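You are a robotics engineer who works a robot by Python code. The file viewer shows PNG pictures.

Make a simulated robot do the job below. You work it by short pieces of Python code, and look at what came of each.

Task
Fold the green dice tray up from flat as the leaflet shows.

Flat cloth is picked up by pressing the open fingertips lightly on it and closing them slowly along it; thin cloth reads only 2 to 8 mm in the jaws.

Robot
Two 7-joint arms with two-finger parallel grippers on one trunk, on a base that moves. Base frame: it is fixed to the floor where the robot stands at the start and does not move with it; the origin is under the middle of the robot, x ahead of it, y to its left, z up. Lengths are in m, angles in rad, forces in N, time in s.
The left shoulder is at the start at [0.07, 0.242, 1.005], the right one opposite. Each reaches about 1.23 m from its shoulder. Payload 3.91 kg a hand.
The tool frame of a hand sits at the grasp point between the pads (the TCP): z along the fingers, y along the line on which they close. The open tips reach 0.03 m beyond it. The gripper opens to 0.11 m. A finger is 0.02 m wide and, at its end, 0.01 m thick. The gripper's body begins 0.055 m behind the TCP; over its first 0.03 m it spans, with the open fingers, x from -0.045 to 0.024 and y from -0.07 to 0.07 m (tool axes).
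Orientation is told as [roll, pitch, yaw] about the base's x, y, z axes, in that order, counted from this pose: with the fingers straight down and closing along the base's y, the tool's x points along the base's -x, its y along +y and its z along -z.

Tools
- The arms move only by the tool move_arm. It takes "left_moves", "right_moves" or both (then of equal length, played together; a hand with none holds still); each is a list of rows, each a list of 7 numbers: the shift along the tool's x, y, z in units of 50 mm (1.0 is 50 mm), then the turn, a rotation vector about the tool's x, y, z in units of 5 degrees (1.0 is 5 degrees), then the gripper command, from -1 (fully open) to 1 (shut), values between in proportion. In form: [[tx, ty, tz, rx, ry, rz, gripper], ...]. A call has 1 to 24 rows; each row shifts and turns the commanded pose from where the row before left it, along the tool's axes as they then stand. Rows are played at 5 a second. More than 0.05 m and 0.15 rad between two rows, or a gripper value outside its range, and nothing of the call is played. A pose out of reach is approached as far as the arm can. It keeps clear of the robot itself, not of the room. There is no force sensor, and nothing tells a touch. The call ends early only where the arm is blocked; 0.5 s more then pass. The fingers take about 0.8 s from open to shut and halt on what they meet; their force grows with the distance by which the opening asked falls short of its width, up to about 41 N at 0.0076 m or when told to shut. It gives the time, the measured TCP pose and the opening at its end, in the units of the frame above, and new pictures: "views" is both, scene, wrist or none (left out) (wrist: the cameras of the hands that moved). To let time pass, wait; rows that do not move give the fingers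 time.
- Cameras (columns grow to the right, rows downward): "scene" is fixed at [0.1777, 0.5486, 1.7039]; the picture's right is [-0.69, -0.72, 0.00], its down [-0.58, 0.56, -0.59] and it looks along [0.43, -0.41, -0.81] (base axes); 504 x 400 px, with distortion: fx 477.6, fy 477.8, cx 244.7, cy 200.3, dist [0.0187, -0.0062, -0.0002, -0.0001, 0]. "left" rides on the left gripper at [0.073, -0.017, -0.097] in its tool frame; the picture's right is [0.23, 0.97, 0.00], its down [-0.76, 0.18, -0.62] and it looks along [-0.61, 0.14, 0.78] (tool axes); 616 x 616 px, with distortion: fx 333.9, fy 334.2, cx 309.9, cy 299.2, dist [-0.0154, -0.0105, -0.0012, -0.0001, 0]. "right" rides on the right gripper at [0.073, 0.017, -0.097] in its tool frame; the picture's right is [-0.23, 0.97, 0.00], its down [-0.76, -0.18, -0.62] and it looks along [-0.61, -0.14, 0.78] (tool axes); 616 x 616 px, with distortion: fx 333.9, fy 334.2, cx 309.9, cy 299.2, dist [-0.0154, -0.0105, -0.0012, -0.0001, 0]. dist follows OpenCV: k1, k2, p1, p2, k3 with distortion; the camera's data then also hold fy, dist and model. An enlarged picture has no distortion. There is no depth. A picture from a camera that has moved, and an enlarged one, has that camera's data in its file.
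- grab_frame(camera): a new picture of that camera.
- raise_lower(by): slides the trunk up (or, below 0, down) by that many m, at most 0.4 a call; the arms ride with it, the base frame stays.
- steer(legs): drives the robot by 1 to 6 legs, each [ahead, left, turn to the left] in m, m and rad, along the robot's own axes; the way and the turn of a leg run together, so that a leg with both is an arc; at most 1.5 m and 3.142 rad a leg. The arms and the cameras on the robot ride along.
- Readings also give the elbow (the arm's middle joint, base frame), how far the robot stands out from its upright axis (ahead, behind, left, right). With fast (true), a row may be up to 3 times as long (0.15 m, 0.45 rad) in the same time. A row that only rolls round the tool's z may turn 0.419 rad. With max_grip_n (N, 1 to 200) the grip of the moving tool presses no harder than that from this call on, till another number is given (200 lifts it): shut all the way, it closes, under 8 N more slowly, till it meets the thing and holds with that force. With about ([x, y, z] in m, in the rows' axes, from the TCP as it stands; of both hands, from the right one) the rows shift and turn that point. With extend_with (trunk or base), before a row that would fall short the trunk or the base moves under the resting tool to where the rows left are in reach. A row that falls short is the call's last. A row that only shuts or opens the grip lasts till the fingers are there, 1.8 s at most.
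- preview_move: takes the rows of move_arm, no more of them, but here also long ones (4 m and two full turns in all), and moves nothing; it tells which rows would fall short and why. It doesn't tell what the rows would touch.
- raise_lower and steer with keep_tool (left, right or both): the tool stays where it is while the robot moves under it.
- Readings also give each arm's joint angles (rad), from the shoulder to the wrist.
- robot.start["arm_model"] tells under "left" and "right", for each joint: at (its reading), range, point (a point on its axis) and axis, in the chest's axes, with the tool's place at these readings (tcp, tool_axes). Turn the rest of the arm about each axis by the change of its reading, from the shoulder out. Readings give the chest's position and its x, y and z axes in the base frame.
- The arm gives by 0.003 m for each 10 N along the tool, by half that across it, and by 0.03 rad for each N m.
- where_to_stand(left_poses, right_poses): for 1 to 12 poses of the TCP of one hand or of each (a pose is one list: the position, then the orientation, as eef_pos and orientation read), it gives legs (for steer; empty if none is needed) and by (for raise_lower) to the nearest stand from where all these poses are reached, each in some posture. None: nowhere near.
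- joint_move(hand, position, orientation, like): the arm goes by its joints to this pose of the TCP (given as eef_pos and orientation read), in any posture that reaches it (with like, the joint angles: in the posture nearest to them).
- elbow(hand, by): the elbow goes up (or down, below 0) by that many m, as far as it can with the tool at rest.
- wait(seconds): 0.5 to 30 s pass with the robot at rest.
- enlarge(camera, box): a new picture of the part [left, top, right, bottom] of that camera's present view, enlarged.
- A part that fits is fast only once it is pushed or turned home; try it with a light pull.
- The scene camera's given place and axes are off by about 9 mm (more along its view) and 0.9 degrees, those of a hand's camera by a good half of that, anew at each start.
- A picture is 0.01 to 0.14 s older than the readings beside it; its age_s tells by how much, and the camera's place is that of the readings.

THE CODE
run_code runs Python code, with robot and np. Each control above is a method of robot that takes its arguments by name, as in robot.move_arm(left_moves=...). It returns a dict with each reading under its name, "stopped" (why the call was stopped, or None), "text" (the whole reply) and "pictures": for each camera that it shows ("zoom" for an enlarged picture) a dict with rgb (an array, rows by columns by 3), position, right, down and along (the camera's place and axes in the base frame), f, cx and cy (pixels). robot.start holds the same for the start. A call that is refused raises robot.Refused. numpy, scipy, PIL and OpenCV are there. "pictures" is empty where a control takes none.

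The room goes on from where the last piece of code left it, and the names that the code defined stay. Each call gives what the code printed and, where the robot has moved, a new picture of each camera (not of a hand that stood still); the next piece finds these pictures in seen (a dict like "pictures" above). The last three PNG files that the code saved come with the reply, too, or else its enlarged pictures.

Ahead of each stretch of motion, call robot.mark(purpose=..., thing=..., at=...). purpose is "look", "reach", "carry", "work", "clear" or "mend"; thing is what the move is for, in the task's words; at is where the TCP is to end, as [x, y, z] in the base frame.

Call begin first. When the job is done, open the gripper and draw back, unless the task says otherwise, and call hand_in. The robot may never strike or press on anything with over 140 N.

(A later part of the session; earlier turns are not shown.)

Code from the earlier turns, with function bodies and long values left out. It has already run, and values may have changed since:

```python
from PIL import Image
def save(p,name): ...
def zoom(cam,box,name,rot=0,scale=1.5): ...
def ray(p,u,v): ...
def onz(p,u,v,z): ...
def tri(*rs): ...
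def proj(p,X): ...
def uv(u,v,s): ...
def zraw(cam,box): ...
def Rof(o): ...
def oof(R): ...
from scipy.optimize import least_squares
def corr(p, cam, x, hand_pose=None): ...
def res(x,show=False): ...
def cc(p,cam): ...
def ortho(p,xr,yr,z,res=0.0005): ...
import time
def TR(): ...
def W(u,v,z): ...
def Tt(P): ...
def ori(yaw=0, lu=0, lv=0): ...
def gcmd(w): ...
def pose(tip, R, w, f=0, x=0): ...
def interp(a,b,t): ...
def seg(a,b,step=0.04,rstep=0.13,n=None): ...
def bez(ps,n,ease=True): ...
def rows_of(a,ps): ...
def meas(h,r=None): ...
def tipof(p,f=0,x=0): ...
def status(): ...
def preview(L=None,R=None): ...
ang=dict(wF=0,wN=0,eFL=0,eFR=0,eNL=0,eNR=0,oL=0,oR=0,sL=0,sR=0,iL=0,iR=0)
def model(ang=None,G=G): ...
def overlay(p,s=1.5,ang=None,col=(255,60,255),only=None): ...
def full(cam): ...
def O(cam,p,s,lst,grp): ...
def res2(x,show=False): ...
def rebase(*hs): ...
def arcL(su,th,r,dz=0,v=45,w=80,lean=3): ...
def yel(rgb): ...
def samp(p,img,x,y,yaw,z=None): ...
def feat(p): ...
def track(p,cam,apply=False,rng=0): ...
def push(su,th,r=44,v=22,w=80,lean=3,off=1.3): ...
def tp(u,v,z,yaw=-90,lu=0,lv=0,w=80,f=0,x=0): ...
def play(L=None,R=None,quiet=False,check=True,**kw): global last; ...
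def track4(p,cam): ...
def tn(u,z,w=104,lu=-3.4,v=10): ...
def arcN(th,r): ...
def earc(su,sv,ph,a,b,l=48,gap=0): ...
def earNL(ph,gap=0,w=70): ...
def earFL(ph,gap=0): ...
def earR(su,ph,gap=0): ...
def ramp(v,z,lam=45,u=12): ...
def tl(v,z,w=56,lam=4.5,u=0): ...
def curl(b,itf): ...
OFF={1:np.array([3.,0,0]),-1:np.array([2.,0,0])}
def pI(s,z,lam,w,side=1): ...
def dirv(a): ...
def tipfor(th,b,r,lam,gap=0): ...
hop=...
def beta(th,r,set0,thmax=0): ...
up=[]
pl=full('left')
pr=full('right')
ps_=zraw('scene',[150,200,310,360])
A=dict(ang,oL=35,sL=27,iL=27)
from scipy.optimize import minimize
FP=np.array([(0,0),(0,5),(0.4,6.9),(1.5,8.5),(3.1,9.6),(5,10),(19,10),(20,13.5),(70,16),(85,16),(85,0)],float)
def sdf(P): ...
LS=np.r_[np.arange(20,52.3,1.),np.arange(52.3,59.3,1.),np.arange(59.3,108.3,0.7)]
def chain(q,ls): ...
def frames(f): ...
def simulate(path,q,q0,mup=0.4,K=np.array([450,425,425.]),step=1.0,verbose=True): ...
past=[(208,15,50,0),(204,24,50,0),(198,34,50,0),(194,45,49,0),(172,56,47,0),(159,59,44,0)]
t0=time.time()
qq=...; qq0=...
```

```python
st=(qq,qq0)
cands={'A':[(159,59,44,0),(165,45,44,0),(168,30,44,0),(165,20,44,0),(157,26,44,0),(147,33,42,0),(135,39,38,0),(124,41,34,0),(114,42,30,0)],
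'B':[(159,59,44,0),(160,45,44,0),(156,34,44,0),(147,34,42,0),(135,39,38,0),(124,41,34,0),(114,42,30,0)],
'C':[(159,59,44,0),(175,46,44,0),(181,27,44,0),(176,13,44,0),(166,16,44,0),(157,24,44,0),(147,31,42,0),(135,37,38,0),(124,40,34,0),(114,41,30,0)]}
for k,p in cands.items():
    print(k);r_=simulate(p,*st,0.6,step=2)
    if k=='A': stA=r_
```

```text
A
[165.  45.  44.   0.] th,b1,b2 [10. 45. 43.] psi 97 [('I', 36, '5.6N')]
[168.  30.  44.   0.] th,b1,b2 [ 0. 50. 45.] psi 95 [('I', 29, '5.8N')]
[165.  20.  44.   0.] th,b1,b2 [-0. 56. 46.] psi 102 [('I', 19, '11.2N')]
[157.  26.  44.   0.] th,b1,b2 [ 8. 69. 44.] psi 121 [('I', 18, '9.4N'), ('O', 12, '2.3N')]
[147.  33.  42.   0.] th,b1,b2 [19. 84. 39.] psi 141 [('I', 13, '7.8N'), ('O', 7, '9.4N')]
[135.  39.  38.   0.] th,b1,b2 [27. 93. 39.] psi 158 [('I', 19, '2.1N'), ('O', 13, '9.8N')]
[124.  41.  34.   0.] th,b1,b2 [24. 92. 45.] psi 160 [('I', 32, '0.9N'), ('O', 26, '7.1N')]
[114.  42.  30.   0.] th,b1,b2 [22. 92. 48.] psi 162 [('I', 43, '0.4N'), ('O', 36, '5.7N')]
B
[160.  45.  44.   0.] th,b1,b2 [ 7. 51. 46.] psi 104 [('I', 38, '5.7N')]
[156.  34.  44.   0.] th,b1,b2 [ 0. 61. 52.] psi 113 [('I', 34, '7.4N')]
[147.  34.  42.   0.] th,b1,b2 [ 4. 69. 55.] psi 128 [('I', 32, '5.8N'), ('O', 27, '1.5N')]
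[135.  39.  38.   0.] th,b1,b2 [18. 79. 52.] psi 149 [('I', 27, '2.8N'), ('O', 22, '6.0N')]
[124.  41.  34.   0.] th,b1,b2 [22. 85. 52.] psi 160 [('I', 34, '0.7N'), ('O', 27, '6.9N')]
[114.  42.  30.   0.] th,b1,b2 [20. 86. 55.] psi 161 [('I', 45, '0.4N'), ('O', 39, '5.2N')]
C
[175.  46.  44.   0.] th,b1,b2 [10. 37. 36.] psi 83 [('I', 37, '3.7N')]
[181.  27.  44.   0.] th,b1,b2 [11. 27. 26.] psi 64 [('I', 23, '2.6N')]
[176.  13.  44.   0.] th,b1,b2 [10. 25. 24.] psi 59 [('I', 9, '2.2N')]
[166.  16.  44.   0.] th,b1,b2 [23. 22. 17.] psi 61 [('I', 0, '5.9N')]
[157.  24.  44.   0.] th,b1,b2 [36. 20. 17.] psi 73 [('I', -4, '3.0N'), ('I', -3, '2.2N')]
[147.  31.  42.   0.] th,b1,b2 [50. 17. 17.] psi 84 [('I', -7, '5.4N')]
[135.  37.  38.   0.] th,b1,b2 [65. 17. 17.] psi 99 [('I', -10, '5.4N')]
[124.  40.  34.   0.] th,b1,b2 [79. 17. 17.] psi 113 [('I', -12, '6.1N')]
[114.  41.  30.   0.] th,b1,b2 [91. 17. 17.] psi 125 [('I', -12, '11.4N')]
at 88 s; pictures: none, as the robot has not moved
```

```python
C2=[(159,59,44,0),(178,45,44,0),(185,27,44,0),(179,12,44,0),(166,13,44,0),(156,22,44,0),(146,30,42,0),(135,36,39,0),(124,39,35,0),(115,41,32,0)]
def wfor(s,lam,gap=0): return (110.2+gap-s)/np.cos(np.radians(lam))
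ROLL=[(115,41,32,0),(115,53,32,0),(110,64,32,0),(100,71,31,0+14),(87,72,29,wfor(87,29,3)),(74,68,25,wfor(74,25,1)),(65,59,20,wfor(65,20)),(63,49,15,wfor(63,15)),(66,38,11,wfor(66,11)),(73,28,7,wfor(73,7)),(82,20,3,wfor(82,3)),(91,15,0,wfor(91,0)),(97,13,-2,wfor(97,-2)),(101.5,12,-2,wfor(101.5,-2,-1))]
for mu in (0.3,0.9):
    print('mu',mu);s1=simulate(C2,*st,mu,step=2);s3=simulate(ROLL,*s1,mu,step=1.5)
```

```text
mu 0.3
[178.  45.  44.   0.] th,b1,b2 [16. 30. 29.] psi 75 [('I', 34, '2.6N')]
[185.  27.  44.   0.] th,b1,b2 [10. 25. 24.] psi 59 [('I', 43, '1.2N')]
[179.  12.  44.   0.] th,b1,b2 [10. 23. 22.] psi 54 [('I', 27, '1.3N')]
[166.  13.  44.   0.] th,b1,b2 [21. 21. 18.] psi 60 [('I', 0, '3.6N')]
[156.  22.  44.   0.] th,b1,b2 [36. 18. 17.] psi 71 [('I', -6, '3.4N'), ('I', -3, '1.3N')]
[146.  30.  42.   0.] th,b1,b2 [50. 17. 17.] psi 84 [('I', -8, '4.9N')]
[135.  36.  39.   0.] th,b1,b2 [65. 17. 17.] psi 99 [('I', -11, '5.6N')]
[124.  39.  35.   0.] th,b1,b2 [79. 17. 17.] psi 113 [('I', -13, '6.3N')]
[115.  41.  32.   0.] th,b1,b2 [90. 17. 17.] psi 124 [('I', -12, '7.1N')]
[115.  53.  32.   0.] th,b1,b2 [89. 20. 17.] psi 126 [('I', -4, '2.0N'), ('I', -2, '2.8N')]
[110.  64.  32.   0.] th,b1,b2 [85. 26. 22.] psi 133 [('I', 10, '3.7N')]
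[100.  71.  31.  14.] th,b1,b2 [85. 29. 26.] psi 140 [('I', 20, '3.3N')]
[87. 72. 29. 30.] th,b1,b2 [87. 34. 30.] psi 151 [('I', 25, '3.8N')]
[74. 68. 25. 41.] th,b1,b2 [90. 39. 35.] psi 165 [('I', 31, '4.6N')]
[65. 59. 20. 48.] th,b1,b2 [91. 48. 40.] psi 178 [('I', 38, '8.7N')]
[63. 49. 15. 49.] th,b1,b2 [90. 55. 45.] psi 190 [('I', 42, '12.9N'), ('O', -24, '0.1N')]
[66. 38. 11. 45.] th,b1,b2 [89. 68. 47.] psi 205 [('I', 41, '11.5N'), ('O', -31, '2.0N')]
[73. 28.  7. 37.] th,b1,b2 [86. 76. 54.] psi 216 [('I', 43, '16.7N'), ('O', -36, '7.7N')]
[82. 20.  3. 28.] th,b1,b2 [87. 80. 68.] psi 234 [('I', 41, '13.0N'), ('O', -7, '6.5N')]
[91. 15.  0. 19.] th,b1,b2 [88. 84. 79.] psi 251 [('I', 41, '10.2N'), ('O', -7, '8.2N')]
[97. 13. -2. 13.] th,b1,b2 [89. 78. 93.] psi 260 [('I', 41, '14.1N'), ('O', -7, '13.0N')]
[102.  12.  -2.   8.] th,b1,b2 [89. 76. 97.] psi 262 [('I', 40, '28.3N'), ('O', -7, '15.2N')]
mu 0.9
[178.  45.  44.   0.] th,b1,b2 [ 8. 37. 36.] psi 80 [('I', 41, '3.4N')]
[185.  27.  44.   0.] th,b1,b2 [ 6. 29. 28.] psi 63 [('I', 29, '2.5N')]
[179.  12.  44.   0.] th,b1,b2 [ 7. 25. 24.] psi 57 [('I', 29, '2.4N')]
[166.  13.  44.   0.] th,b1,b2 [21. 22. 17.] psi 60 [('I', -4, '0.9N'), ('I', 0, '6.1N')]
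[156.  22.  44.   0.] th,b1,b2 [36. 19. 17.] psi 71 [('I', -6, '3.7N'), ('I', -3, '1.6N')]
[146.  30.  42.   0.] th,b1,b2 [50. 17. 17.] psi 84 [('I', -8, '4.8N')]
[135.  36.  39.   0.] th,b1,b2 [65. 17. 17.] psi 99 [('I', -11, '5.6N')]
[124.  39.  35.   0.] th,b1,b2 [79. 17. 17.] psi 113 [('I', -13, '6.1N')]
[115.  41.  32.   0.] th,b1,b2 [90. 17. 17.] psi 124 [('I', -12, '8.2N')]
[115.  53.  32.   0.] th,b1,b2 [89. 19. 17.] psi 126 [('I', -4, '1.6N'), ('I', -2, '2.4N')]
[110.  64.  32.   0.] th,b1,b2 [86. 24. 20.] psi 130 [('I', 9, '2.5N')]
[100.  71.  31.  14.] th,b1,b2 [87. 27. 24.] psi 137 [('I', 19, '2.6N')]
[87. 72. 29. 30.] th,b1,b2 [91. 30. 27.] psi 148 [('I', 26, '3.3N')]
[74. 68. 25. 41.] th,b1,b2 [90. 39. 35.] psi 164 [('I', 31, '4.6N')]
[65. 59. 20. 48.] th,b1,b2 [91. 48. 40.] psi 178 [('I', 39, '8.7N')]
[63. 49. 15. 49.] th,b1,b2 [90. 56. 44.] psi 191 [('I', 41, '10.7N')]
[66. 38. 11. 45.] th,b1,b2 [88. 68. 48.] psi 205 [('I', 42, '10.1N'), ('O', -31, '4.2N')]
[73. 28.  7. 37.] th,b1,b2 [86. 76. 53.] psi 215 [('I', 43, '20.1N'), ('O', -37, '7.6N')]
[82. 20.  3. 28.] th,b1,b2 [86. 75. 72.] psi 233 [('I', 43, '15.6N'), ('O', -7, '8.9N')]
[91. 15.  0. 19.] th,b1,b2 [88. 78. 85.] psi 251 [('I', 42, '11.4N'), ('O', -7, '9.1N')]
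[97. 13. -2. 13.] th,b1,b2 [89. 77. 94.] psi 260 [('I', 41, '13.6N'), ('O', -7, '12.1N')]
[102.  12.  -2.   8.] th,b1,b2 [ 90.  72. 105.] psi 268 [('I', 42, '14.0N'), ('O', -7, '11.9N')]
at 88 s; pictures: none, as the robot has not moved
```

```python
OFF[1]=np.array([3.,-2,-1.5])
Ls=[pI(*a) for a in C2[1:]]
robot.mark(purpose='work',thing='fold the left end wall up',at=list(map(float,Ls[-1][0])))
play(L=Ls)
def look(A,box=[150,200,310,360],cam='left'):
    global pl,pr,ps_
    pl=full('left');pr=full('right');ps_=zraw('scene',box)
    Image.fromarray(overlay(cc(pl,'left'),ang=A)).save('a.png');Image.fromarray(overlay(cc(ps_,'scene'),2,ang=A)).save('b.png');Image.fromarray(overlay(cc(pr,'right'),ang=A)).save('c.png')
look(dict(ang,oL=88));track(pr,'right');track(pl,'left')
```

```text
left tip [  2.1 120.3  52.2] err(mm,tray) [-1.2  7.2 12.8] rot err [ 0.26 -0.28  0.91] w 0.0 q [ 1.46  1.26 -1.31  2.12  1.85 -1.22  1.12]
right tip [-0.4 -5.   4.9] err(mm,tray) [-0.2 -0.9  7.3] rot err [-0.64 -0.23 -0.1 ] w 0.1 q [ 1.57  0.33 -1.49  1.76 -1.44  1.37 -2.  ]
right du,dv,dyaw [0.57 0.06 0.25] ncc 0.90
left du,dv,dyaw [ 0.39 -3.22 -0.14] ncc 0.99
at 91 s; pictures: scene, left, a.png, b.png, c.png
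```

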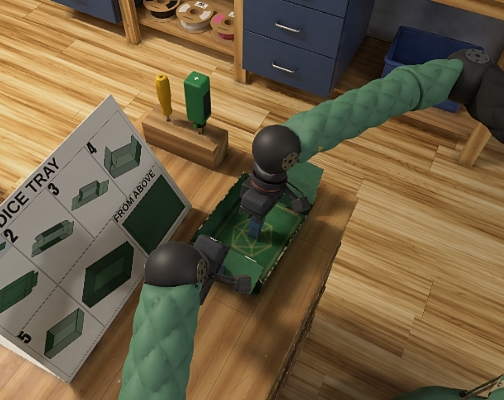

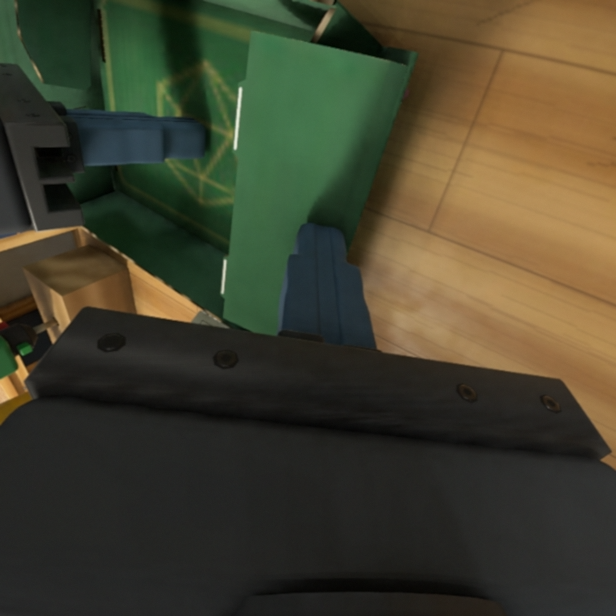

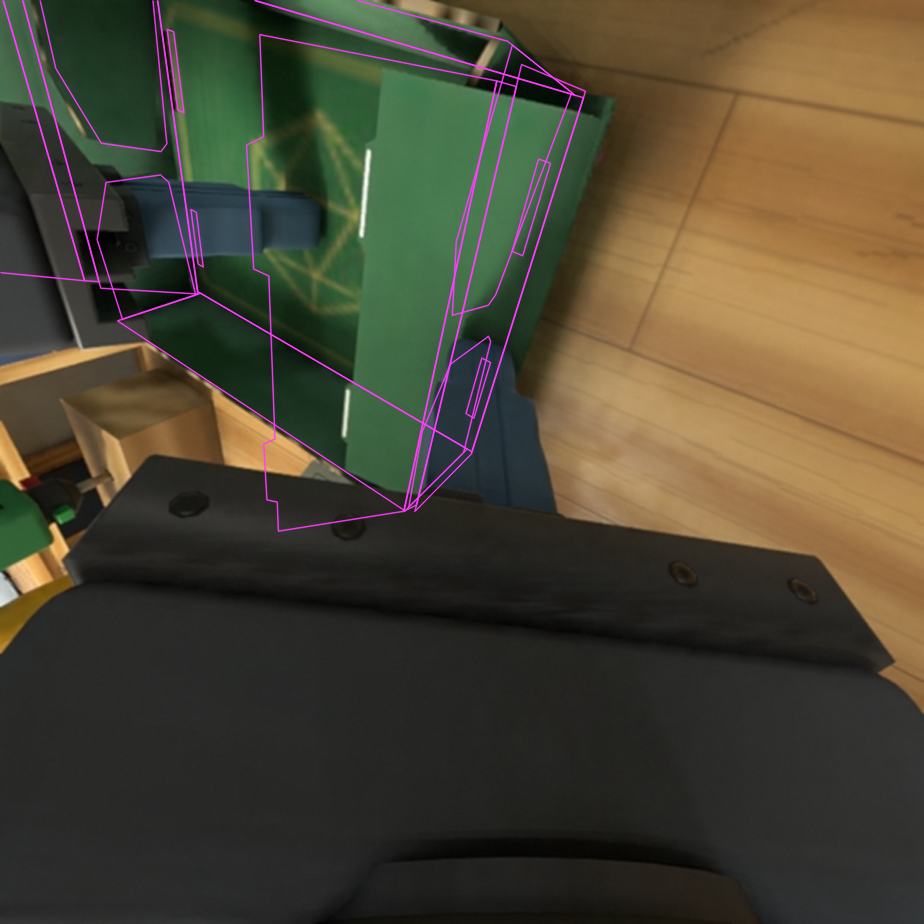

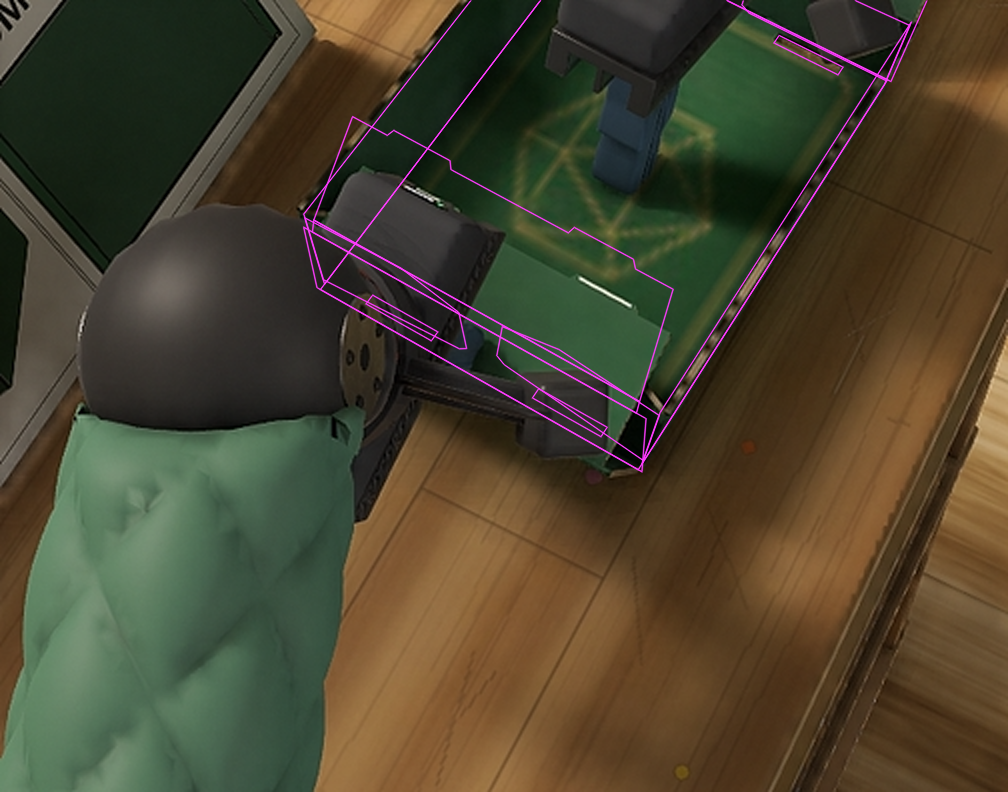

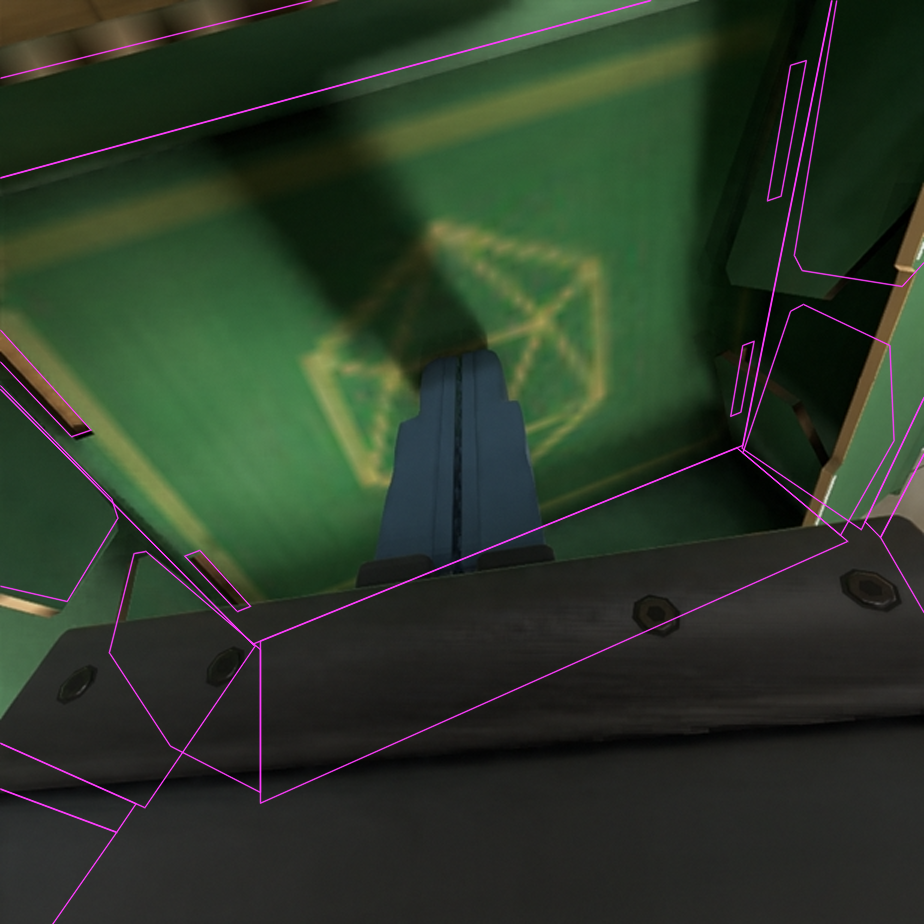

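```python
Ls=[pI(*a) for a in ((119,52,32,0),(128,62,33,0),(143,65,35,0),(160,60,38,0),(177,50,41,0),(192,38,44,0))]
robot.mark(purpose='mend',thing='left end wall: ease off the flap',at=list(map(float,Ls[-1][0])))
play(L=Ls)
look(dict(ang,oL=20,sL=28,iL=28));track(pr,'right');track(pl,'left');track(zraw('scene',[150,120,350,340]),'scene')
```

```text
left tip [  1.  190.   38.2] err(mm,tray) [-2.3 -0.1  1.7] rot err [ 0.17 -0.34  0.51] w 0.0 q [ 1.34  1.45 -1.27  2.11  2.06 -1.04  0.82]
right tip [-0.4 -5.1  4.9] err(mm,tray) [-0.1 -1.   7.3] rot err [-0.52 -0.    0.01] w 0.1 q [ 1.57  0.33 -1.48  1.76 -1.44  1.37 -2.  ]
right du,dv,dyaw [ 1.8  -0.02  0.11] ncc 0.98
left du,dv,dyaw [ 0.   -2.08 -0.29] ncc 0.97
scene du,dv,dyaw [ 0.13 -0.34 -0.15] ncc 0.98
at 92 s; pictures: scene, left, a.png, b.png, c.png
```

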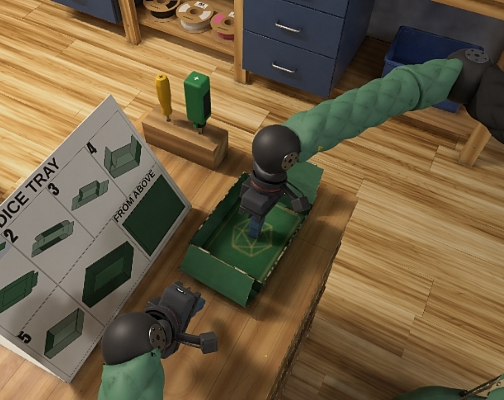

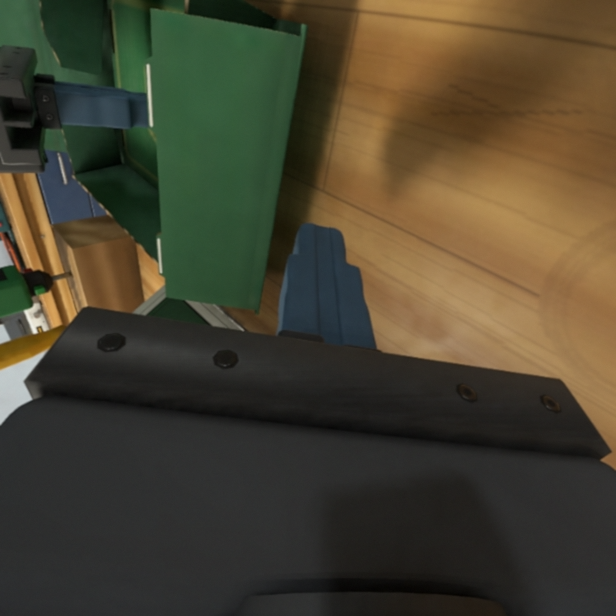

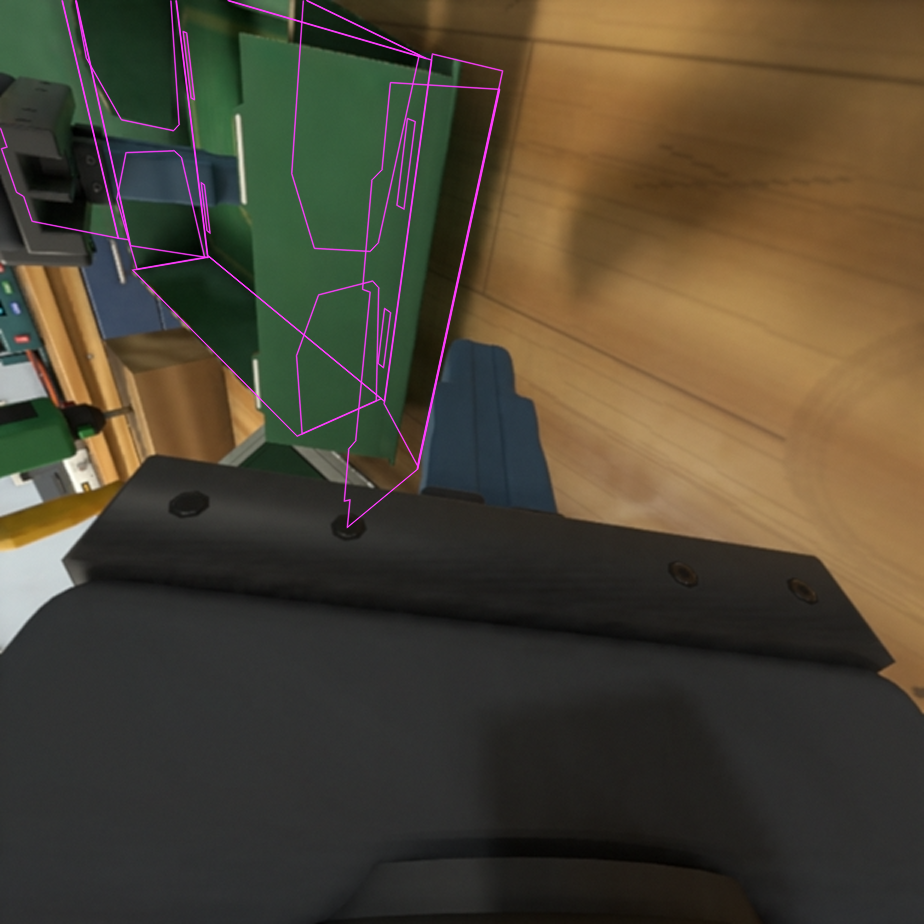

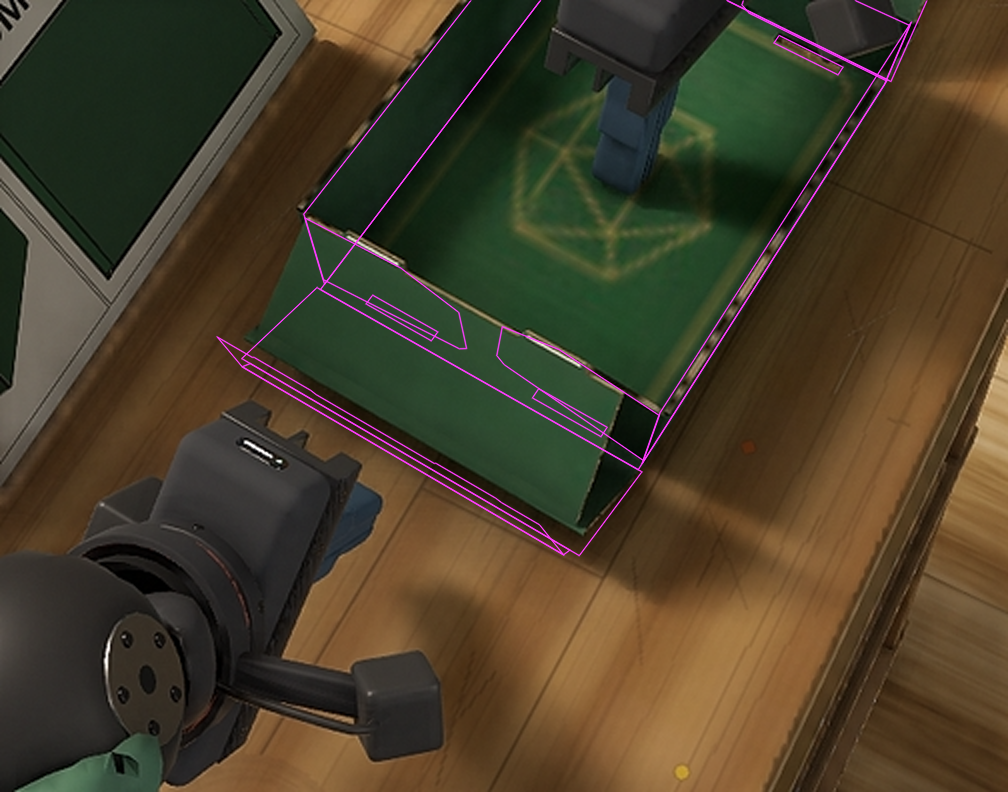

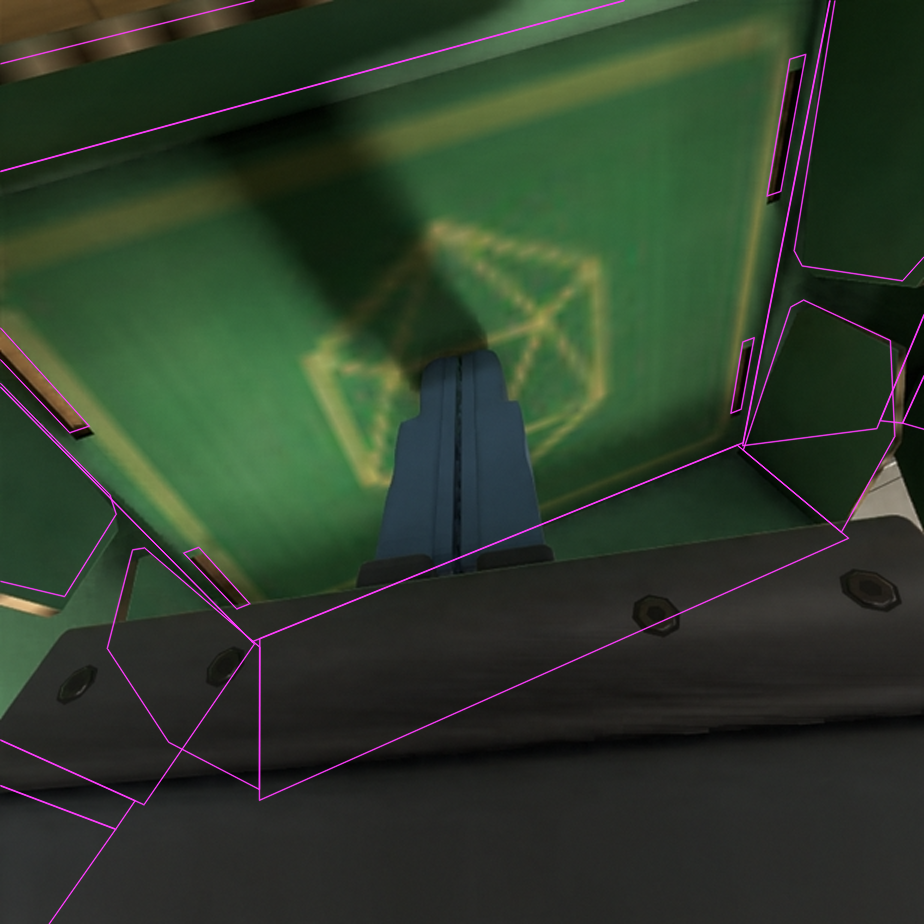

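```python
def endpt(sv,q,u,l):
    s,z=chain(np.radians(q),np.array([l]))[0];return W(u,sv*s,z)
def fitend(sv,picks,q0,tie=20):
    def f(q):
        r=[(q[1]-q[2])/tie]
        for p,cam,sc,(u,l),px in picks: r+=list((proj(cc(p,cam),endpt(sv,q,u,l))-uv(*px,sc))*sc/3)
        return r
    s=least_squares(f,q0);print(s.x.round(1),'psi %.1f'%s.x.sum(),(np.array(f(s.x))*3).round(0));return s.x
q=fitend(1,[(ps_,'scene',2,(-71,109.7),(621,396)),(ps_,'scene',2,(-78.5,52.3),(584,533)),(ps_,'scene',2,(78.5,52.3),(248,339)),(pl,'left',1.5,(-71,109.7),(240,35)),(pl,'left',1.5,(-78.5,52.3),(459,62)),(pl,'left',1.5,(71,109.7),(263,437)),(pl,'left',1.5,(78.5,52.3),(394,460))],[30,45,45])
zoom('left',[220,0,340,120],'a.png',0,1.3);zoom('scene',[225,265,275,315],'b.png',0,2);
```

```text
[34.3 66.2 33.4] psi 134.0 [ 5.  2. -1.  4. -3. -1. -6.  4. -3.  1. -4.  5.  7. -2.  7.]
at 92 s; pictures: a.png, b.png
```

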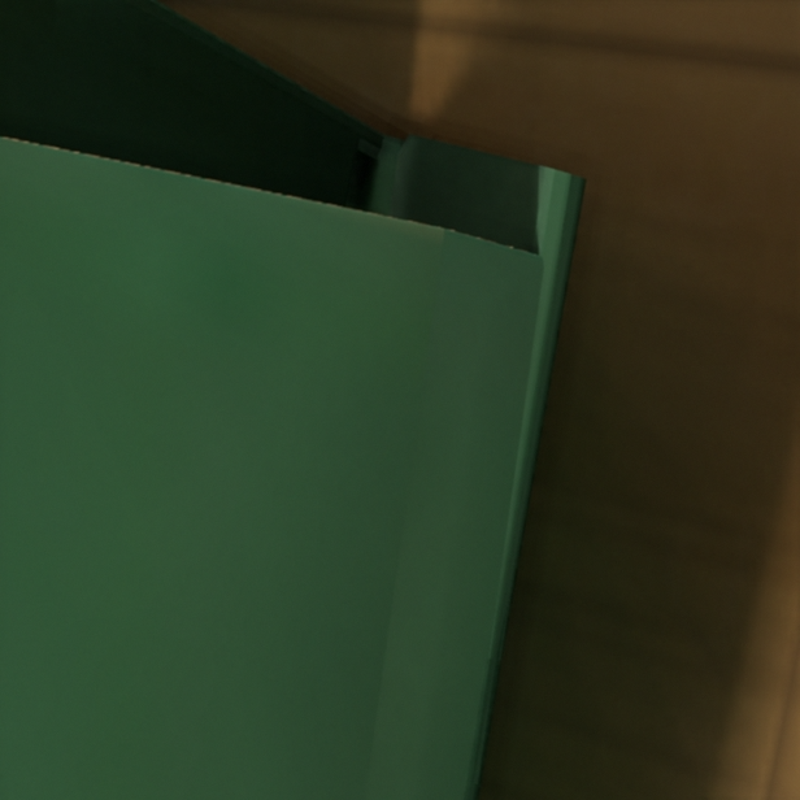

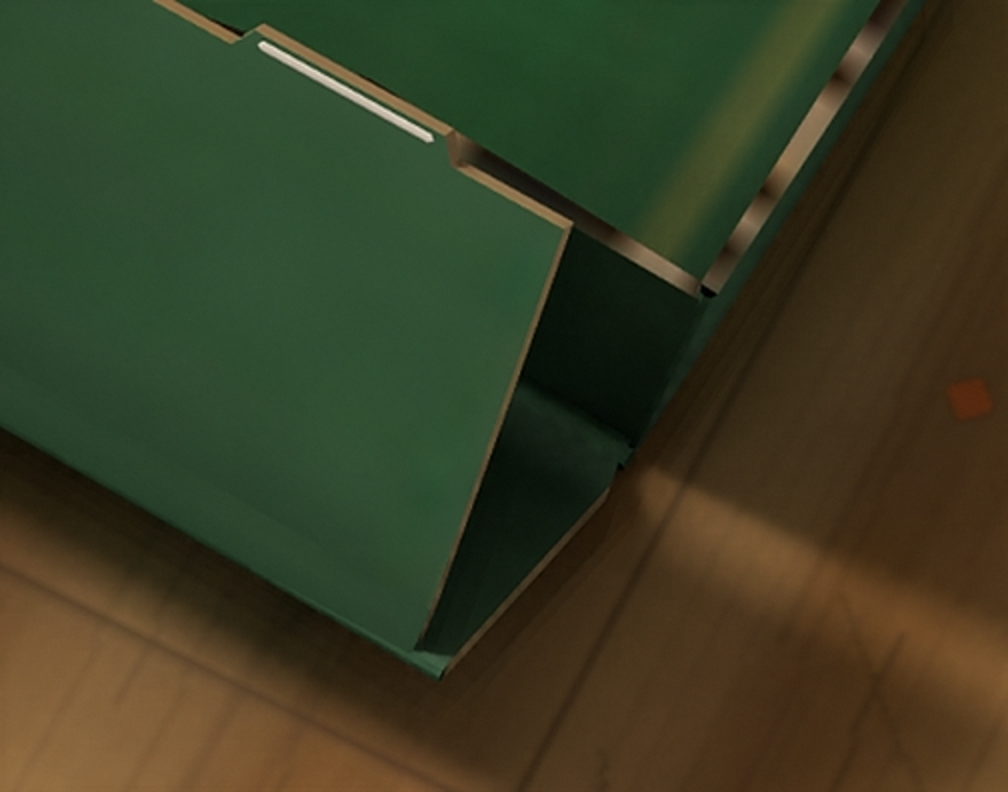

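```python
za=cc(zraw('left',[220,0,340,120]),'left');zs=cc(zraw('scene',[225,265,275,315]),'scene')
def onu(p,u,v,U):
    o,d=ray(p,u,v);o=Tt(o);d=TR().T@d;return o+d*(U-o[0])/d[0]
def onv(p,u,v,V):
    o,d=ray(p,u,v);o=Tt(o);d=TR().T@d;return o+d*(V-o[1])/d[1]
for n,px,U in (('c1',(540,254),-74.3),('c2',(443,229),-74.3),('flap',(0,138),-72.0),('wallcorner',(565,172),-78.5)):
    print('L',n,onu(za,*uv(*px,1.3),U).round(1))
for n,px,U in (('c1',(416,648),-74.3),('c2',(428,620),-74.3),('tip',(567,231),-71),('wallcorner',(443,675),-78.5),('wallroot',(608,490),-78.5)):
    print('S',n,onu(zs,*uv(*px,2),U).round(1))
print('near wall top corner',onv(zs,*uv(708,291,2),105.7).round(1))
zf=zraw('scene',[180,225,240,275]);Image.fromarray(overlay(cc(zf,'scene'),2,ang=dict(ang,oL=34,sL=85,iL=15))).save('a.png')
Image.fromarray(overlay(zs,2,ang=dict(ang,oL=34,sL=85,iL=15))).save('b.png')
Image.fromarray(overlay(za,1.5,ang=dict(ang,oL=34,sL=85,iL=15))).save('c.png')
```

```text
L c1 [-74.3 174.8  55.7]
L c2 [-74.3 175.9  63.3]
L flap [-72.  129.4  55.4]
L wallcorner [-78.5  96.7 -24.7]
S c1 [-74.3 153.6  34.6]
S c2 [-74.3 151.   37.6]
S tip [-71.  116.   75.3]
S wallcorner [-78.5 154.4  33.5]
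S wallroot [-78.5 114.6   9.5]
near wall top corner [-84.9 105.7  56.4]
at 92 s; pictures: a.png, b.png, c.png
```

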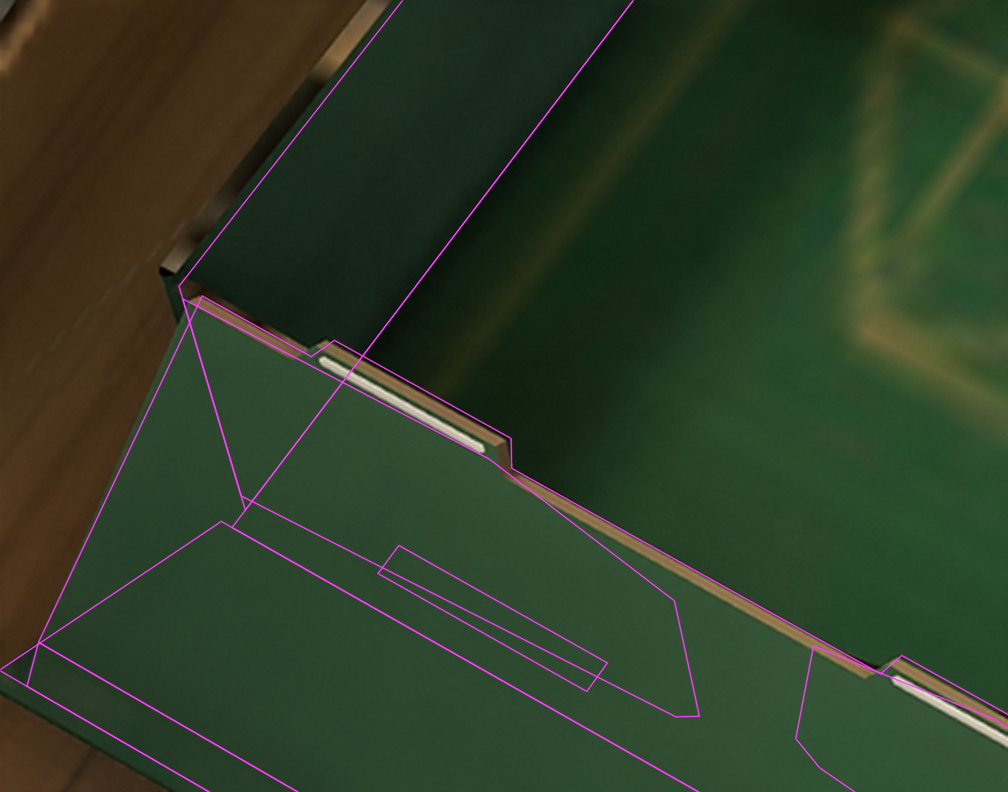

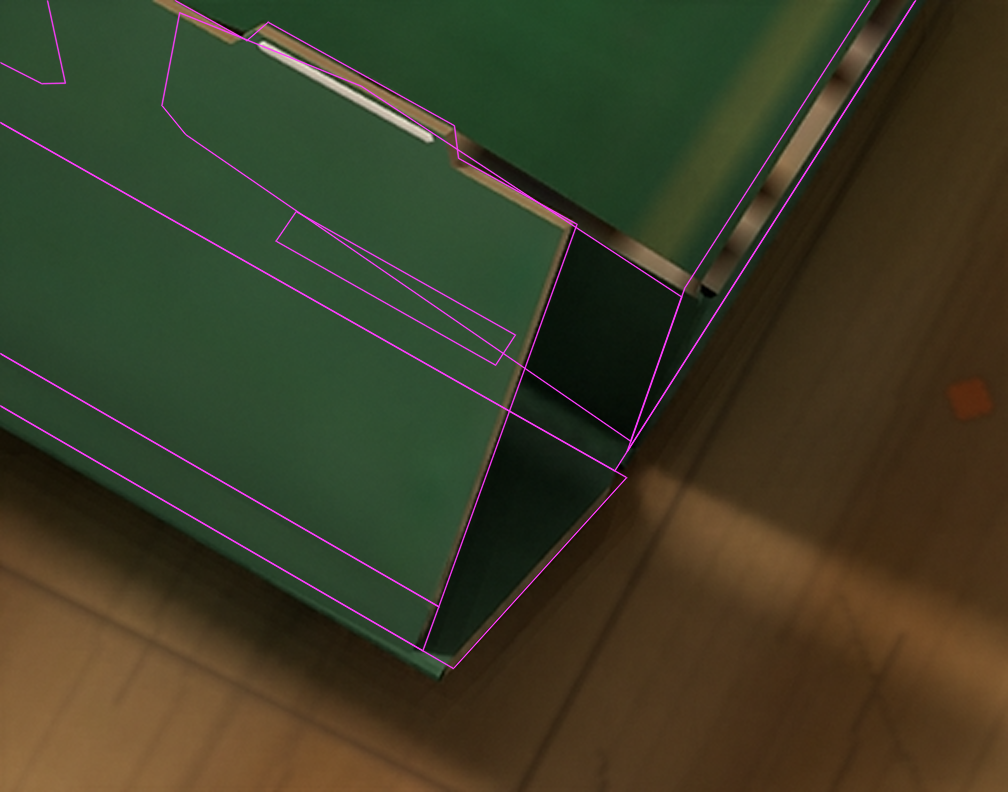

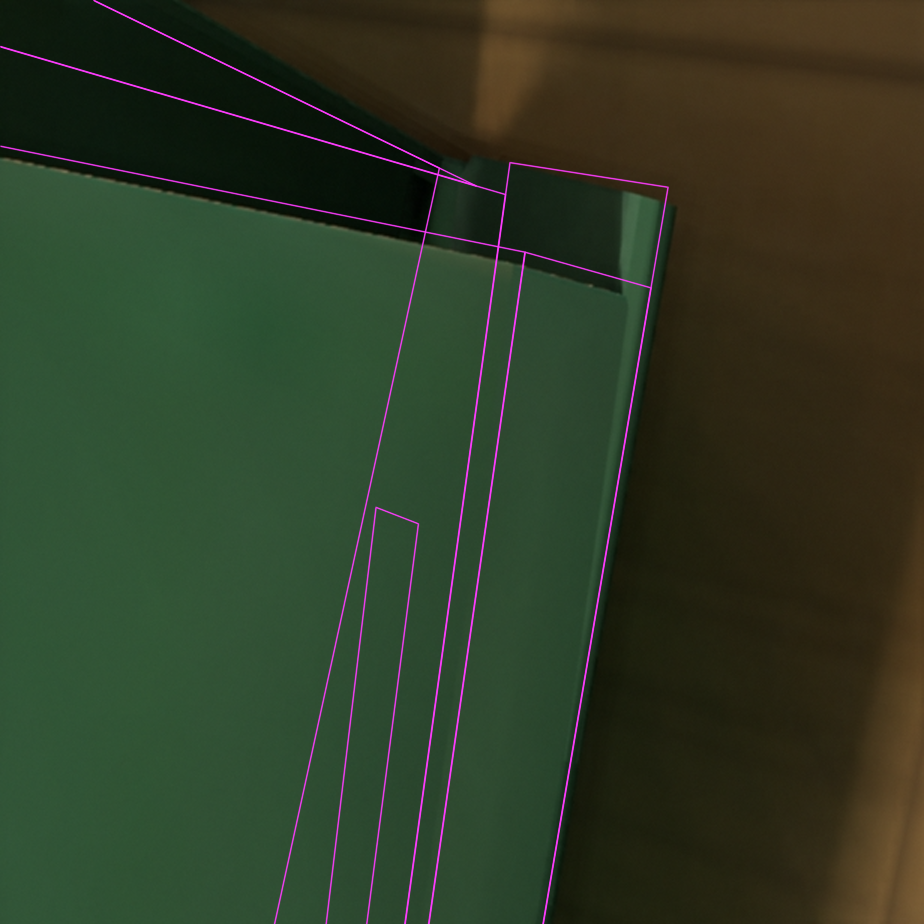

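```python
ang.update(oL=34,sL=85,iL=15,wN=82,wF=82)
def pO(s,z,lam,w,side=1):
    o=OFF[side];return tp(o[0],side*(s+o[1]),z+o[2],yaw=0,lv=side*lam,w=w,f=side)
def onwall(th,r=42,gap=0): return np.array([108.7,1.5])+r*dirv(th)+(1.5+gap)*dirv(th-90)
Ls=[pO(188,38,48,30),pO(180,37,52,58),pO(169,33,55,72),pO(157,26,55,72),pO(*onwall(34,42,3),55,72)]+[pO(*onwall(th),lam,72) for th,lam in ((40,54),(50,51),(60,47),(69,43))]
robot.mark(purpose='work',thing='fold the left end wall up',at=list(map(float,pO(*onwall(90),35,72)[0])))
play(L=Ls)
print(tipof(meas('left'),1),tipof(meas('left'),-1))
look(dict(ang,oL=68));track(pl,'left')
```

```text
left tip [ 0.7 97.3 65. ] err(mm,tray) [-2.5  0.4  1.9] rot err [ 0.32 -0.23  0.4 ] w 72.4 q [ 1.43  1.28 -1.3   2.13  1.95 -1.04  1.04]
right tip [-0.3 -4.9  4.9] err(mm,tray) [ 0.  -0.8  7.3] rot err [-0.52 -0.    0.01] w 0.1 q [ 1.57  0.33 -1.48  1.76 -1.44  1.37 -2.  ]
[  0.6464 123.9135  40.5052] [ 0.8173 70.693  89.5899]
left du,dv,dyaw [ 0.97 -3.81 -0.18] ncc 0.99
at 95 s; pictures: scene, left, a.png, b.png, c.png
```

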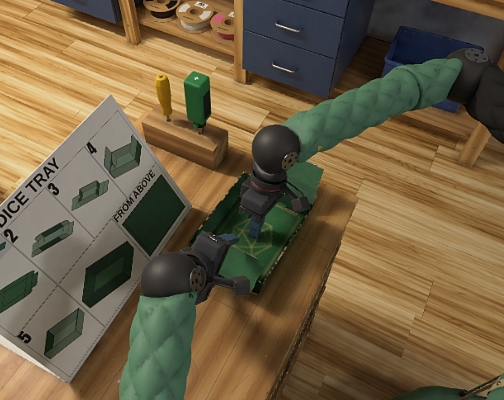

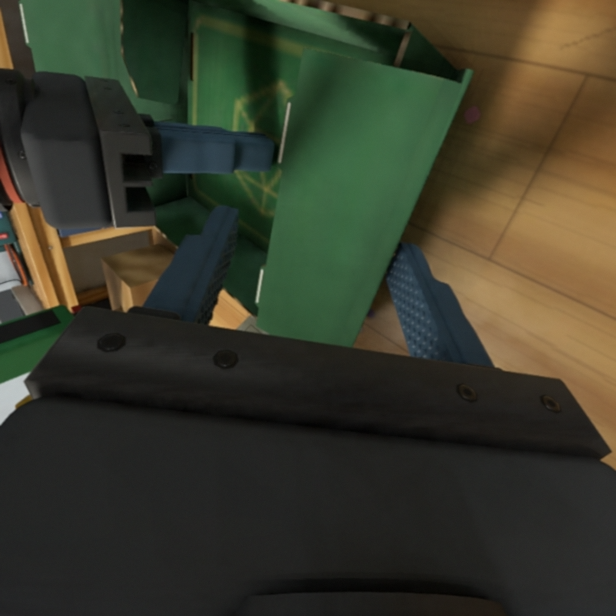

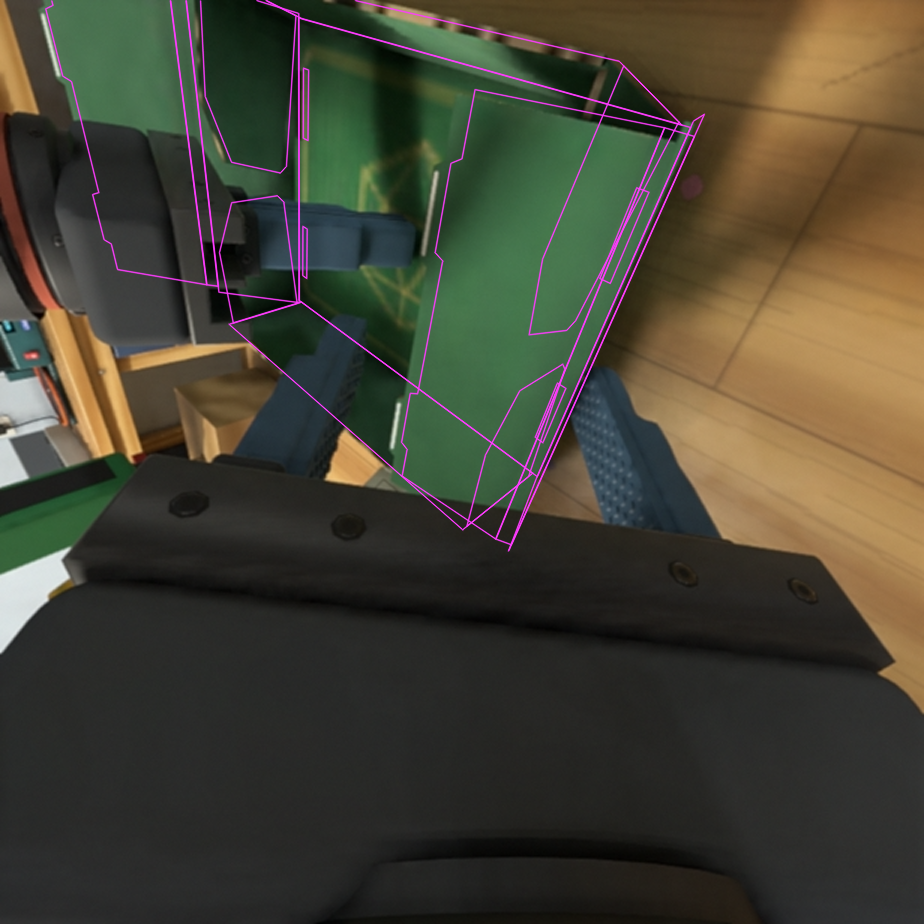

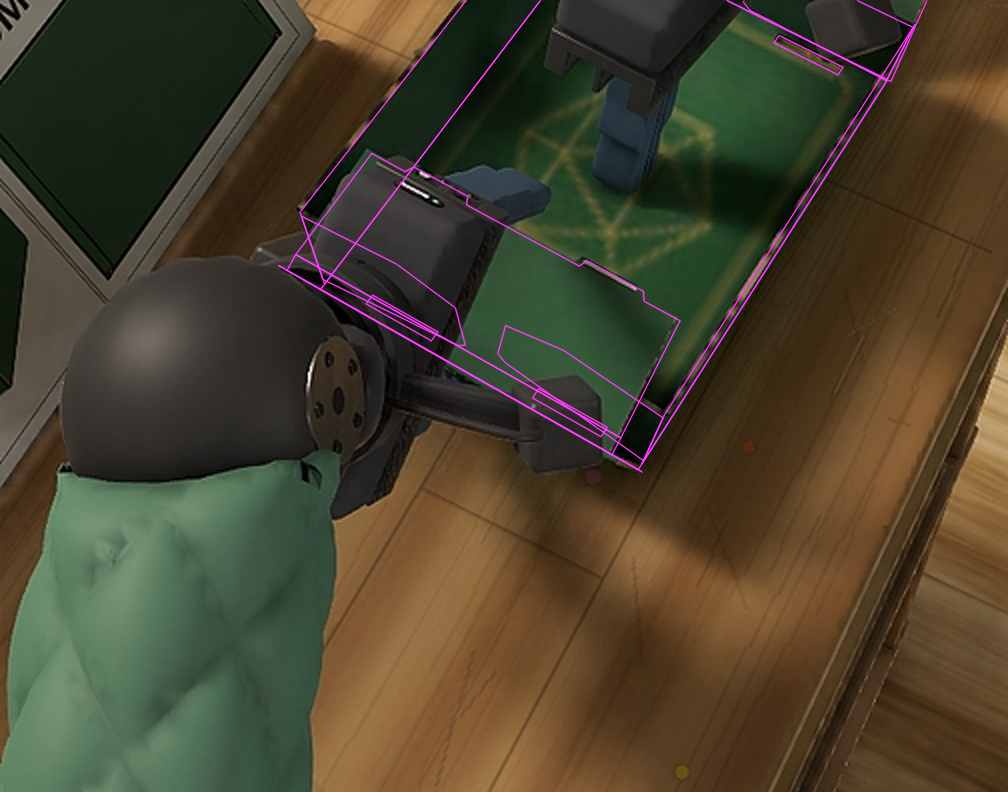

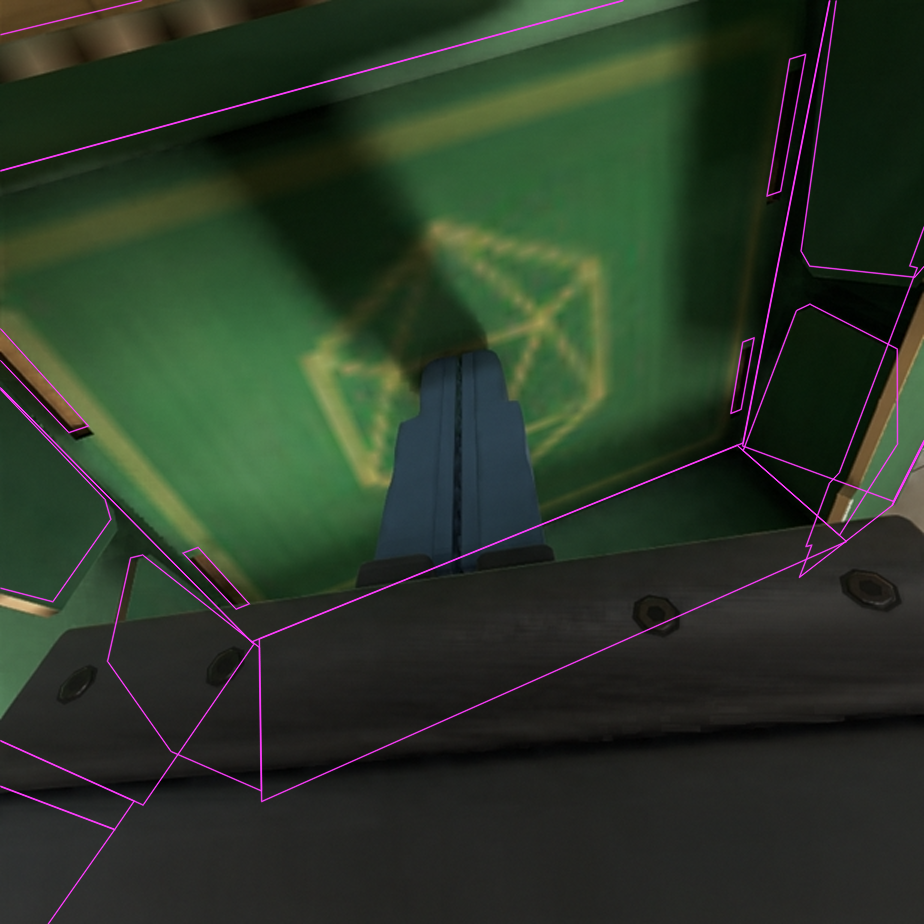

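```python
OFF[1]=np.array([3.,-3.5,-1.5])
Ls=[pO(*onwall(th),lam,72) for th,lam in ((77,40),(84,37),(90,34))]
play(L=Ls)
print(tipof(meas('left'),1),tipof(meas('left'),-1))
look(dict(ang,oL=89));track(pl,'left')
p=zraw('right',[400,60,616,380]);Image.fromarray(np.clip(overlay(cc(p,'right'),ang=dict(ang,oL=89),only=['eFL','eNL','slot11','slot-11']).astype('f4')*2.5,0,255).astype('u1')).save('c.png')
```

```text
left tip [ 1.  77.3 64.4] err(mm,tray) [-2.3  0.4  2.3] rot err [ 0.14 -0.4   0.45] w 72.8 q [ 1.54  1.2  -1.37  2.12  1.86 -1.17  1.18]
right tip [-0.3 -4.9  4.9] err(mm,tray) [ 0.  -0.8  7.3] rot err [-0.52 -0.    0.01] w 0.1 q [ 1.57  0.33 -1.48  1.76 -1.44  1.38 -2.  ]
[  0.8984 107.5143  44.1078] [ 1.0921 47.062  84.6704]
left du,dv,dyaw [ 1.34 -3.35 -0.22] ncc 0.98
at 96 s; pictures: scene, left, a.png, b.png, c.png
```

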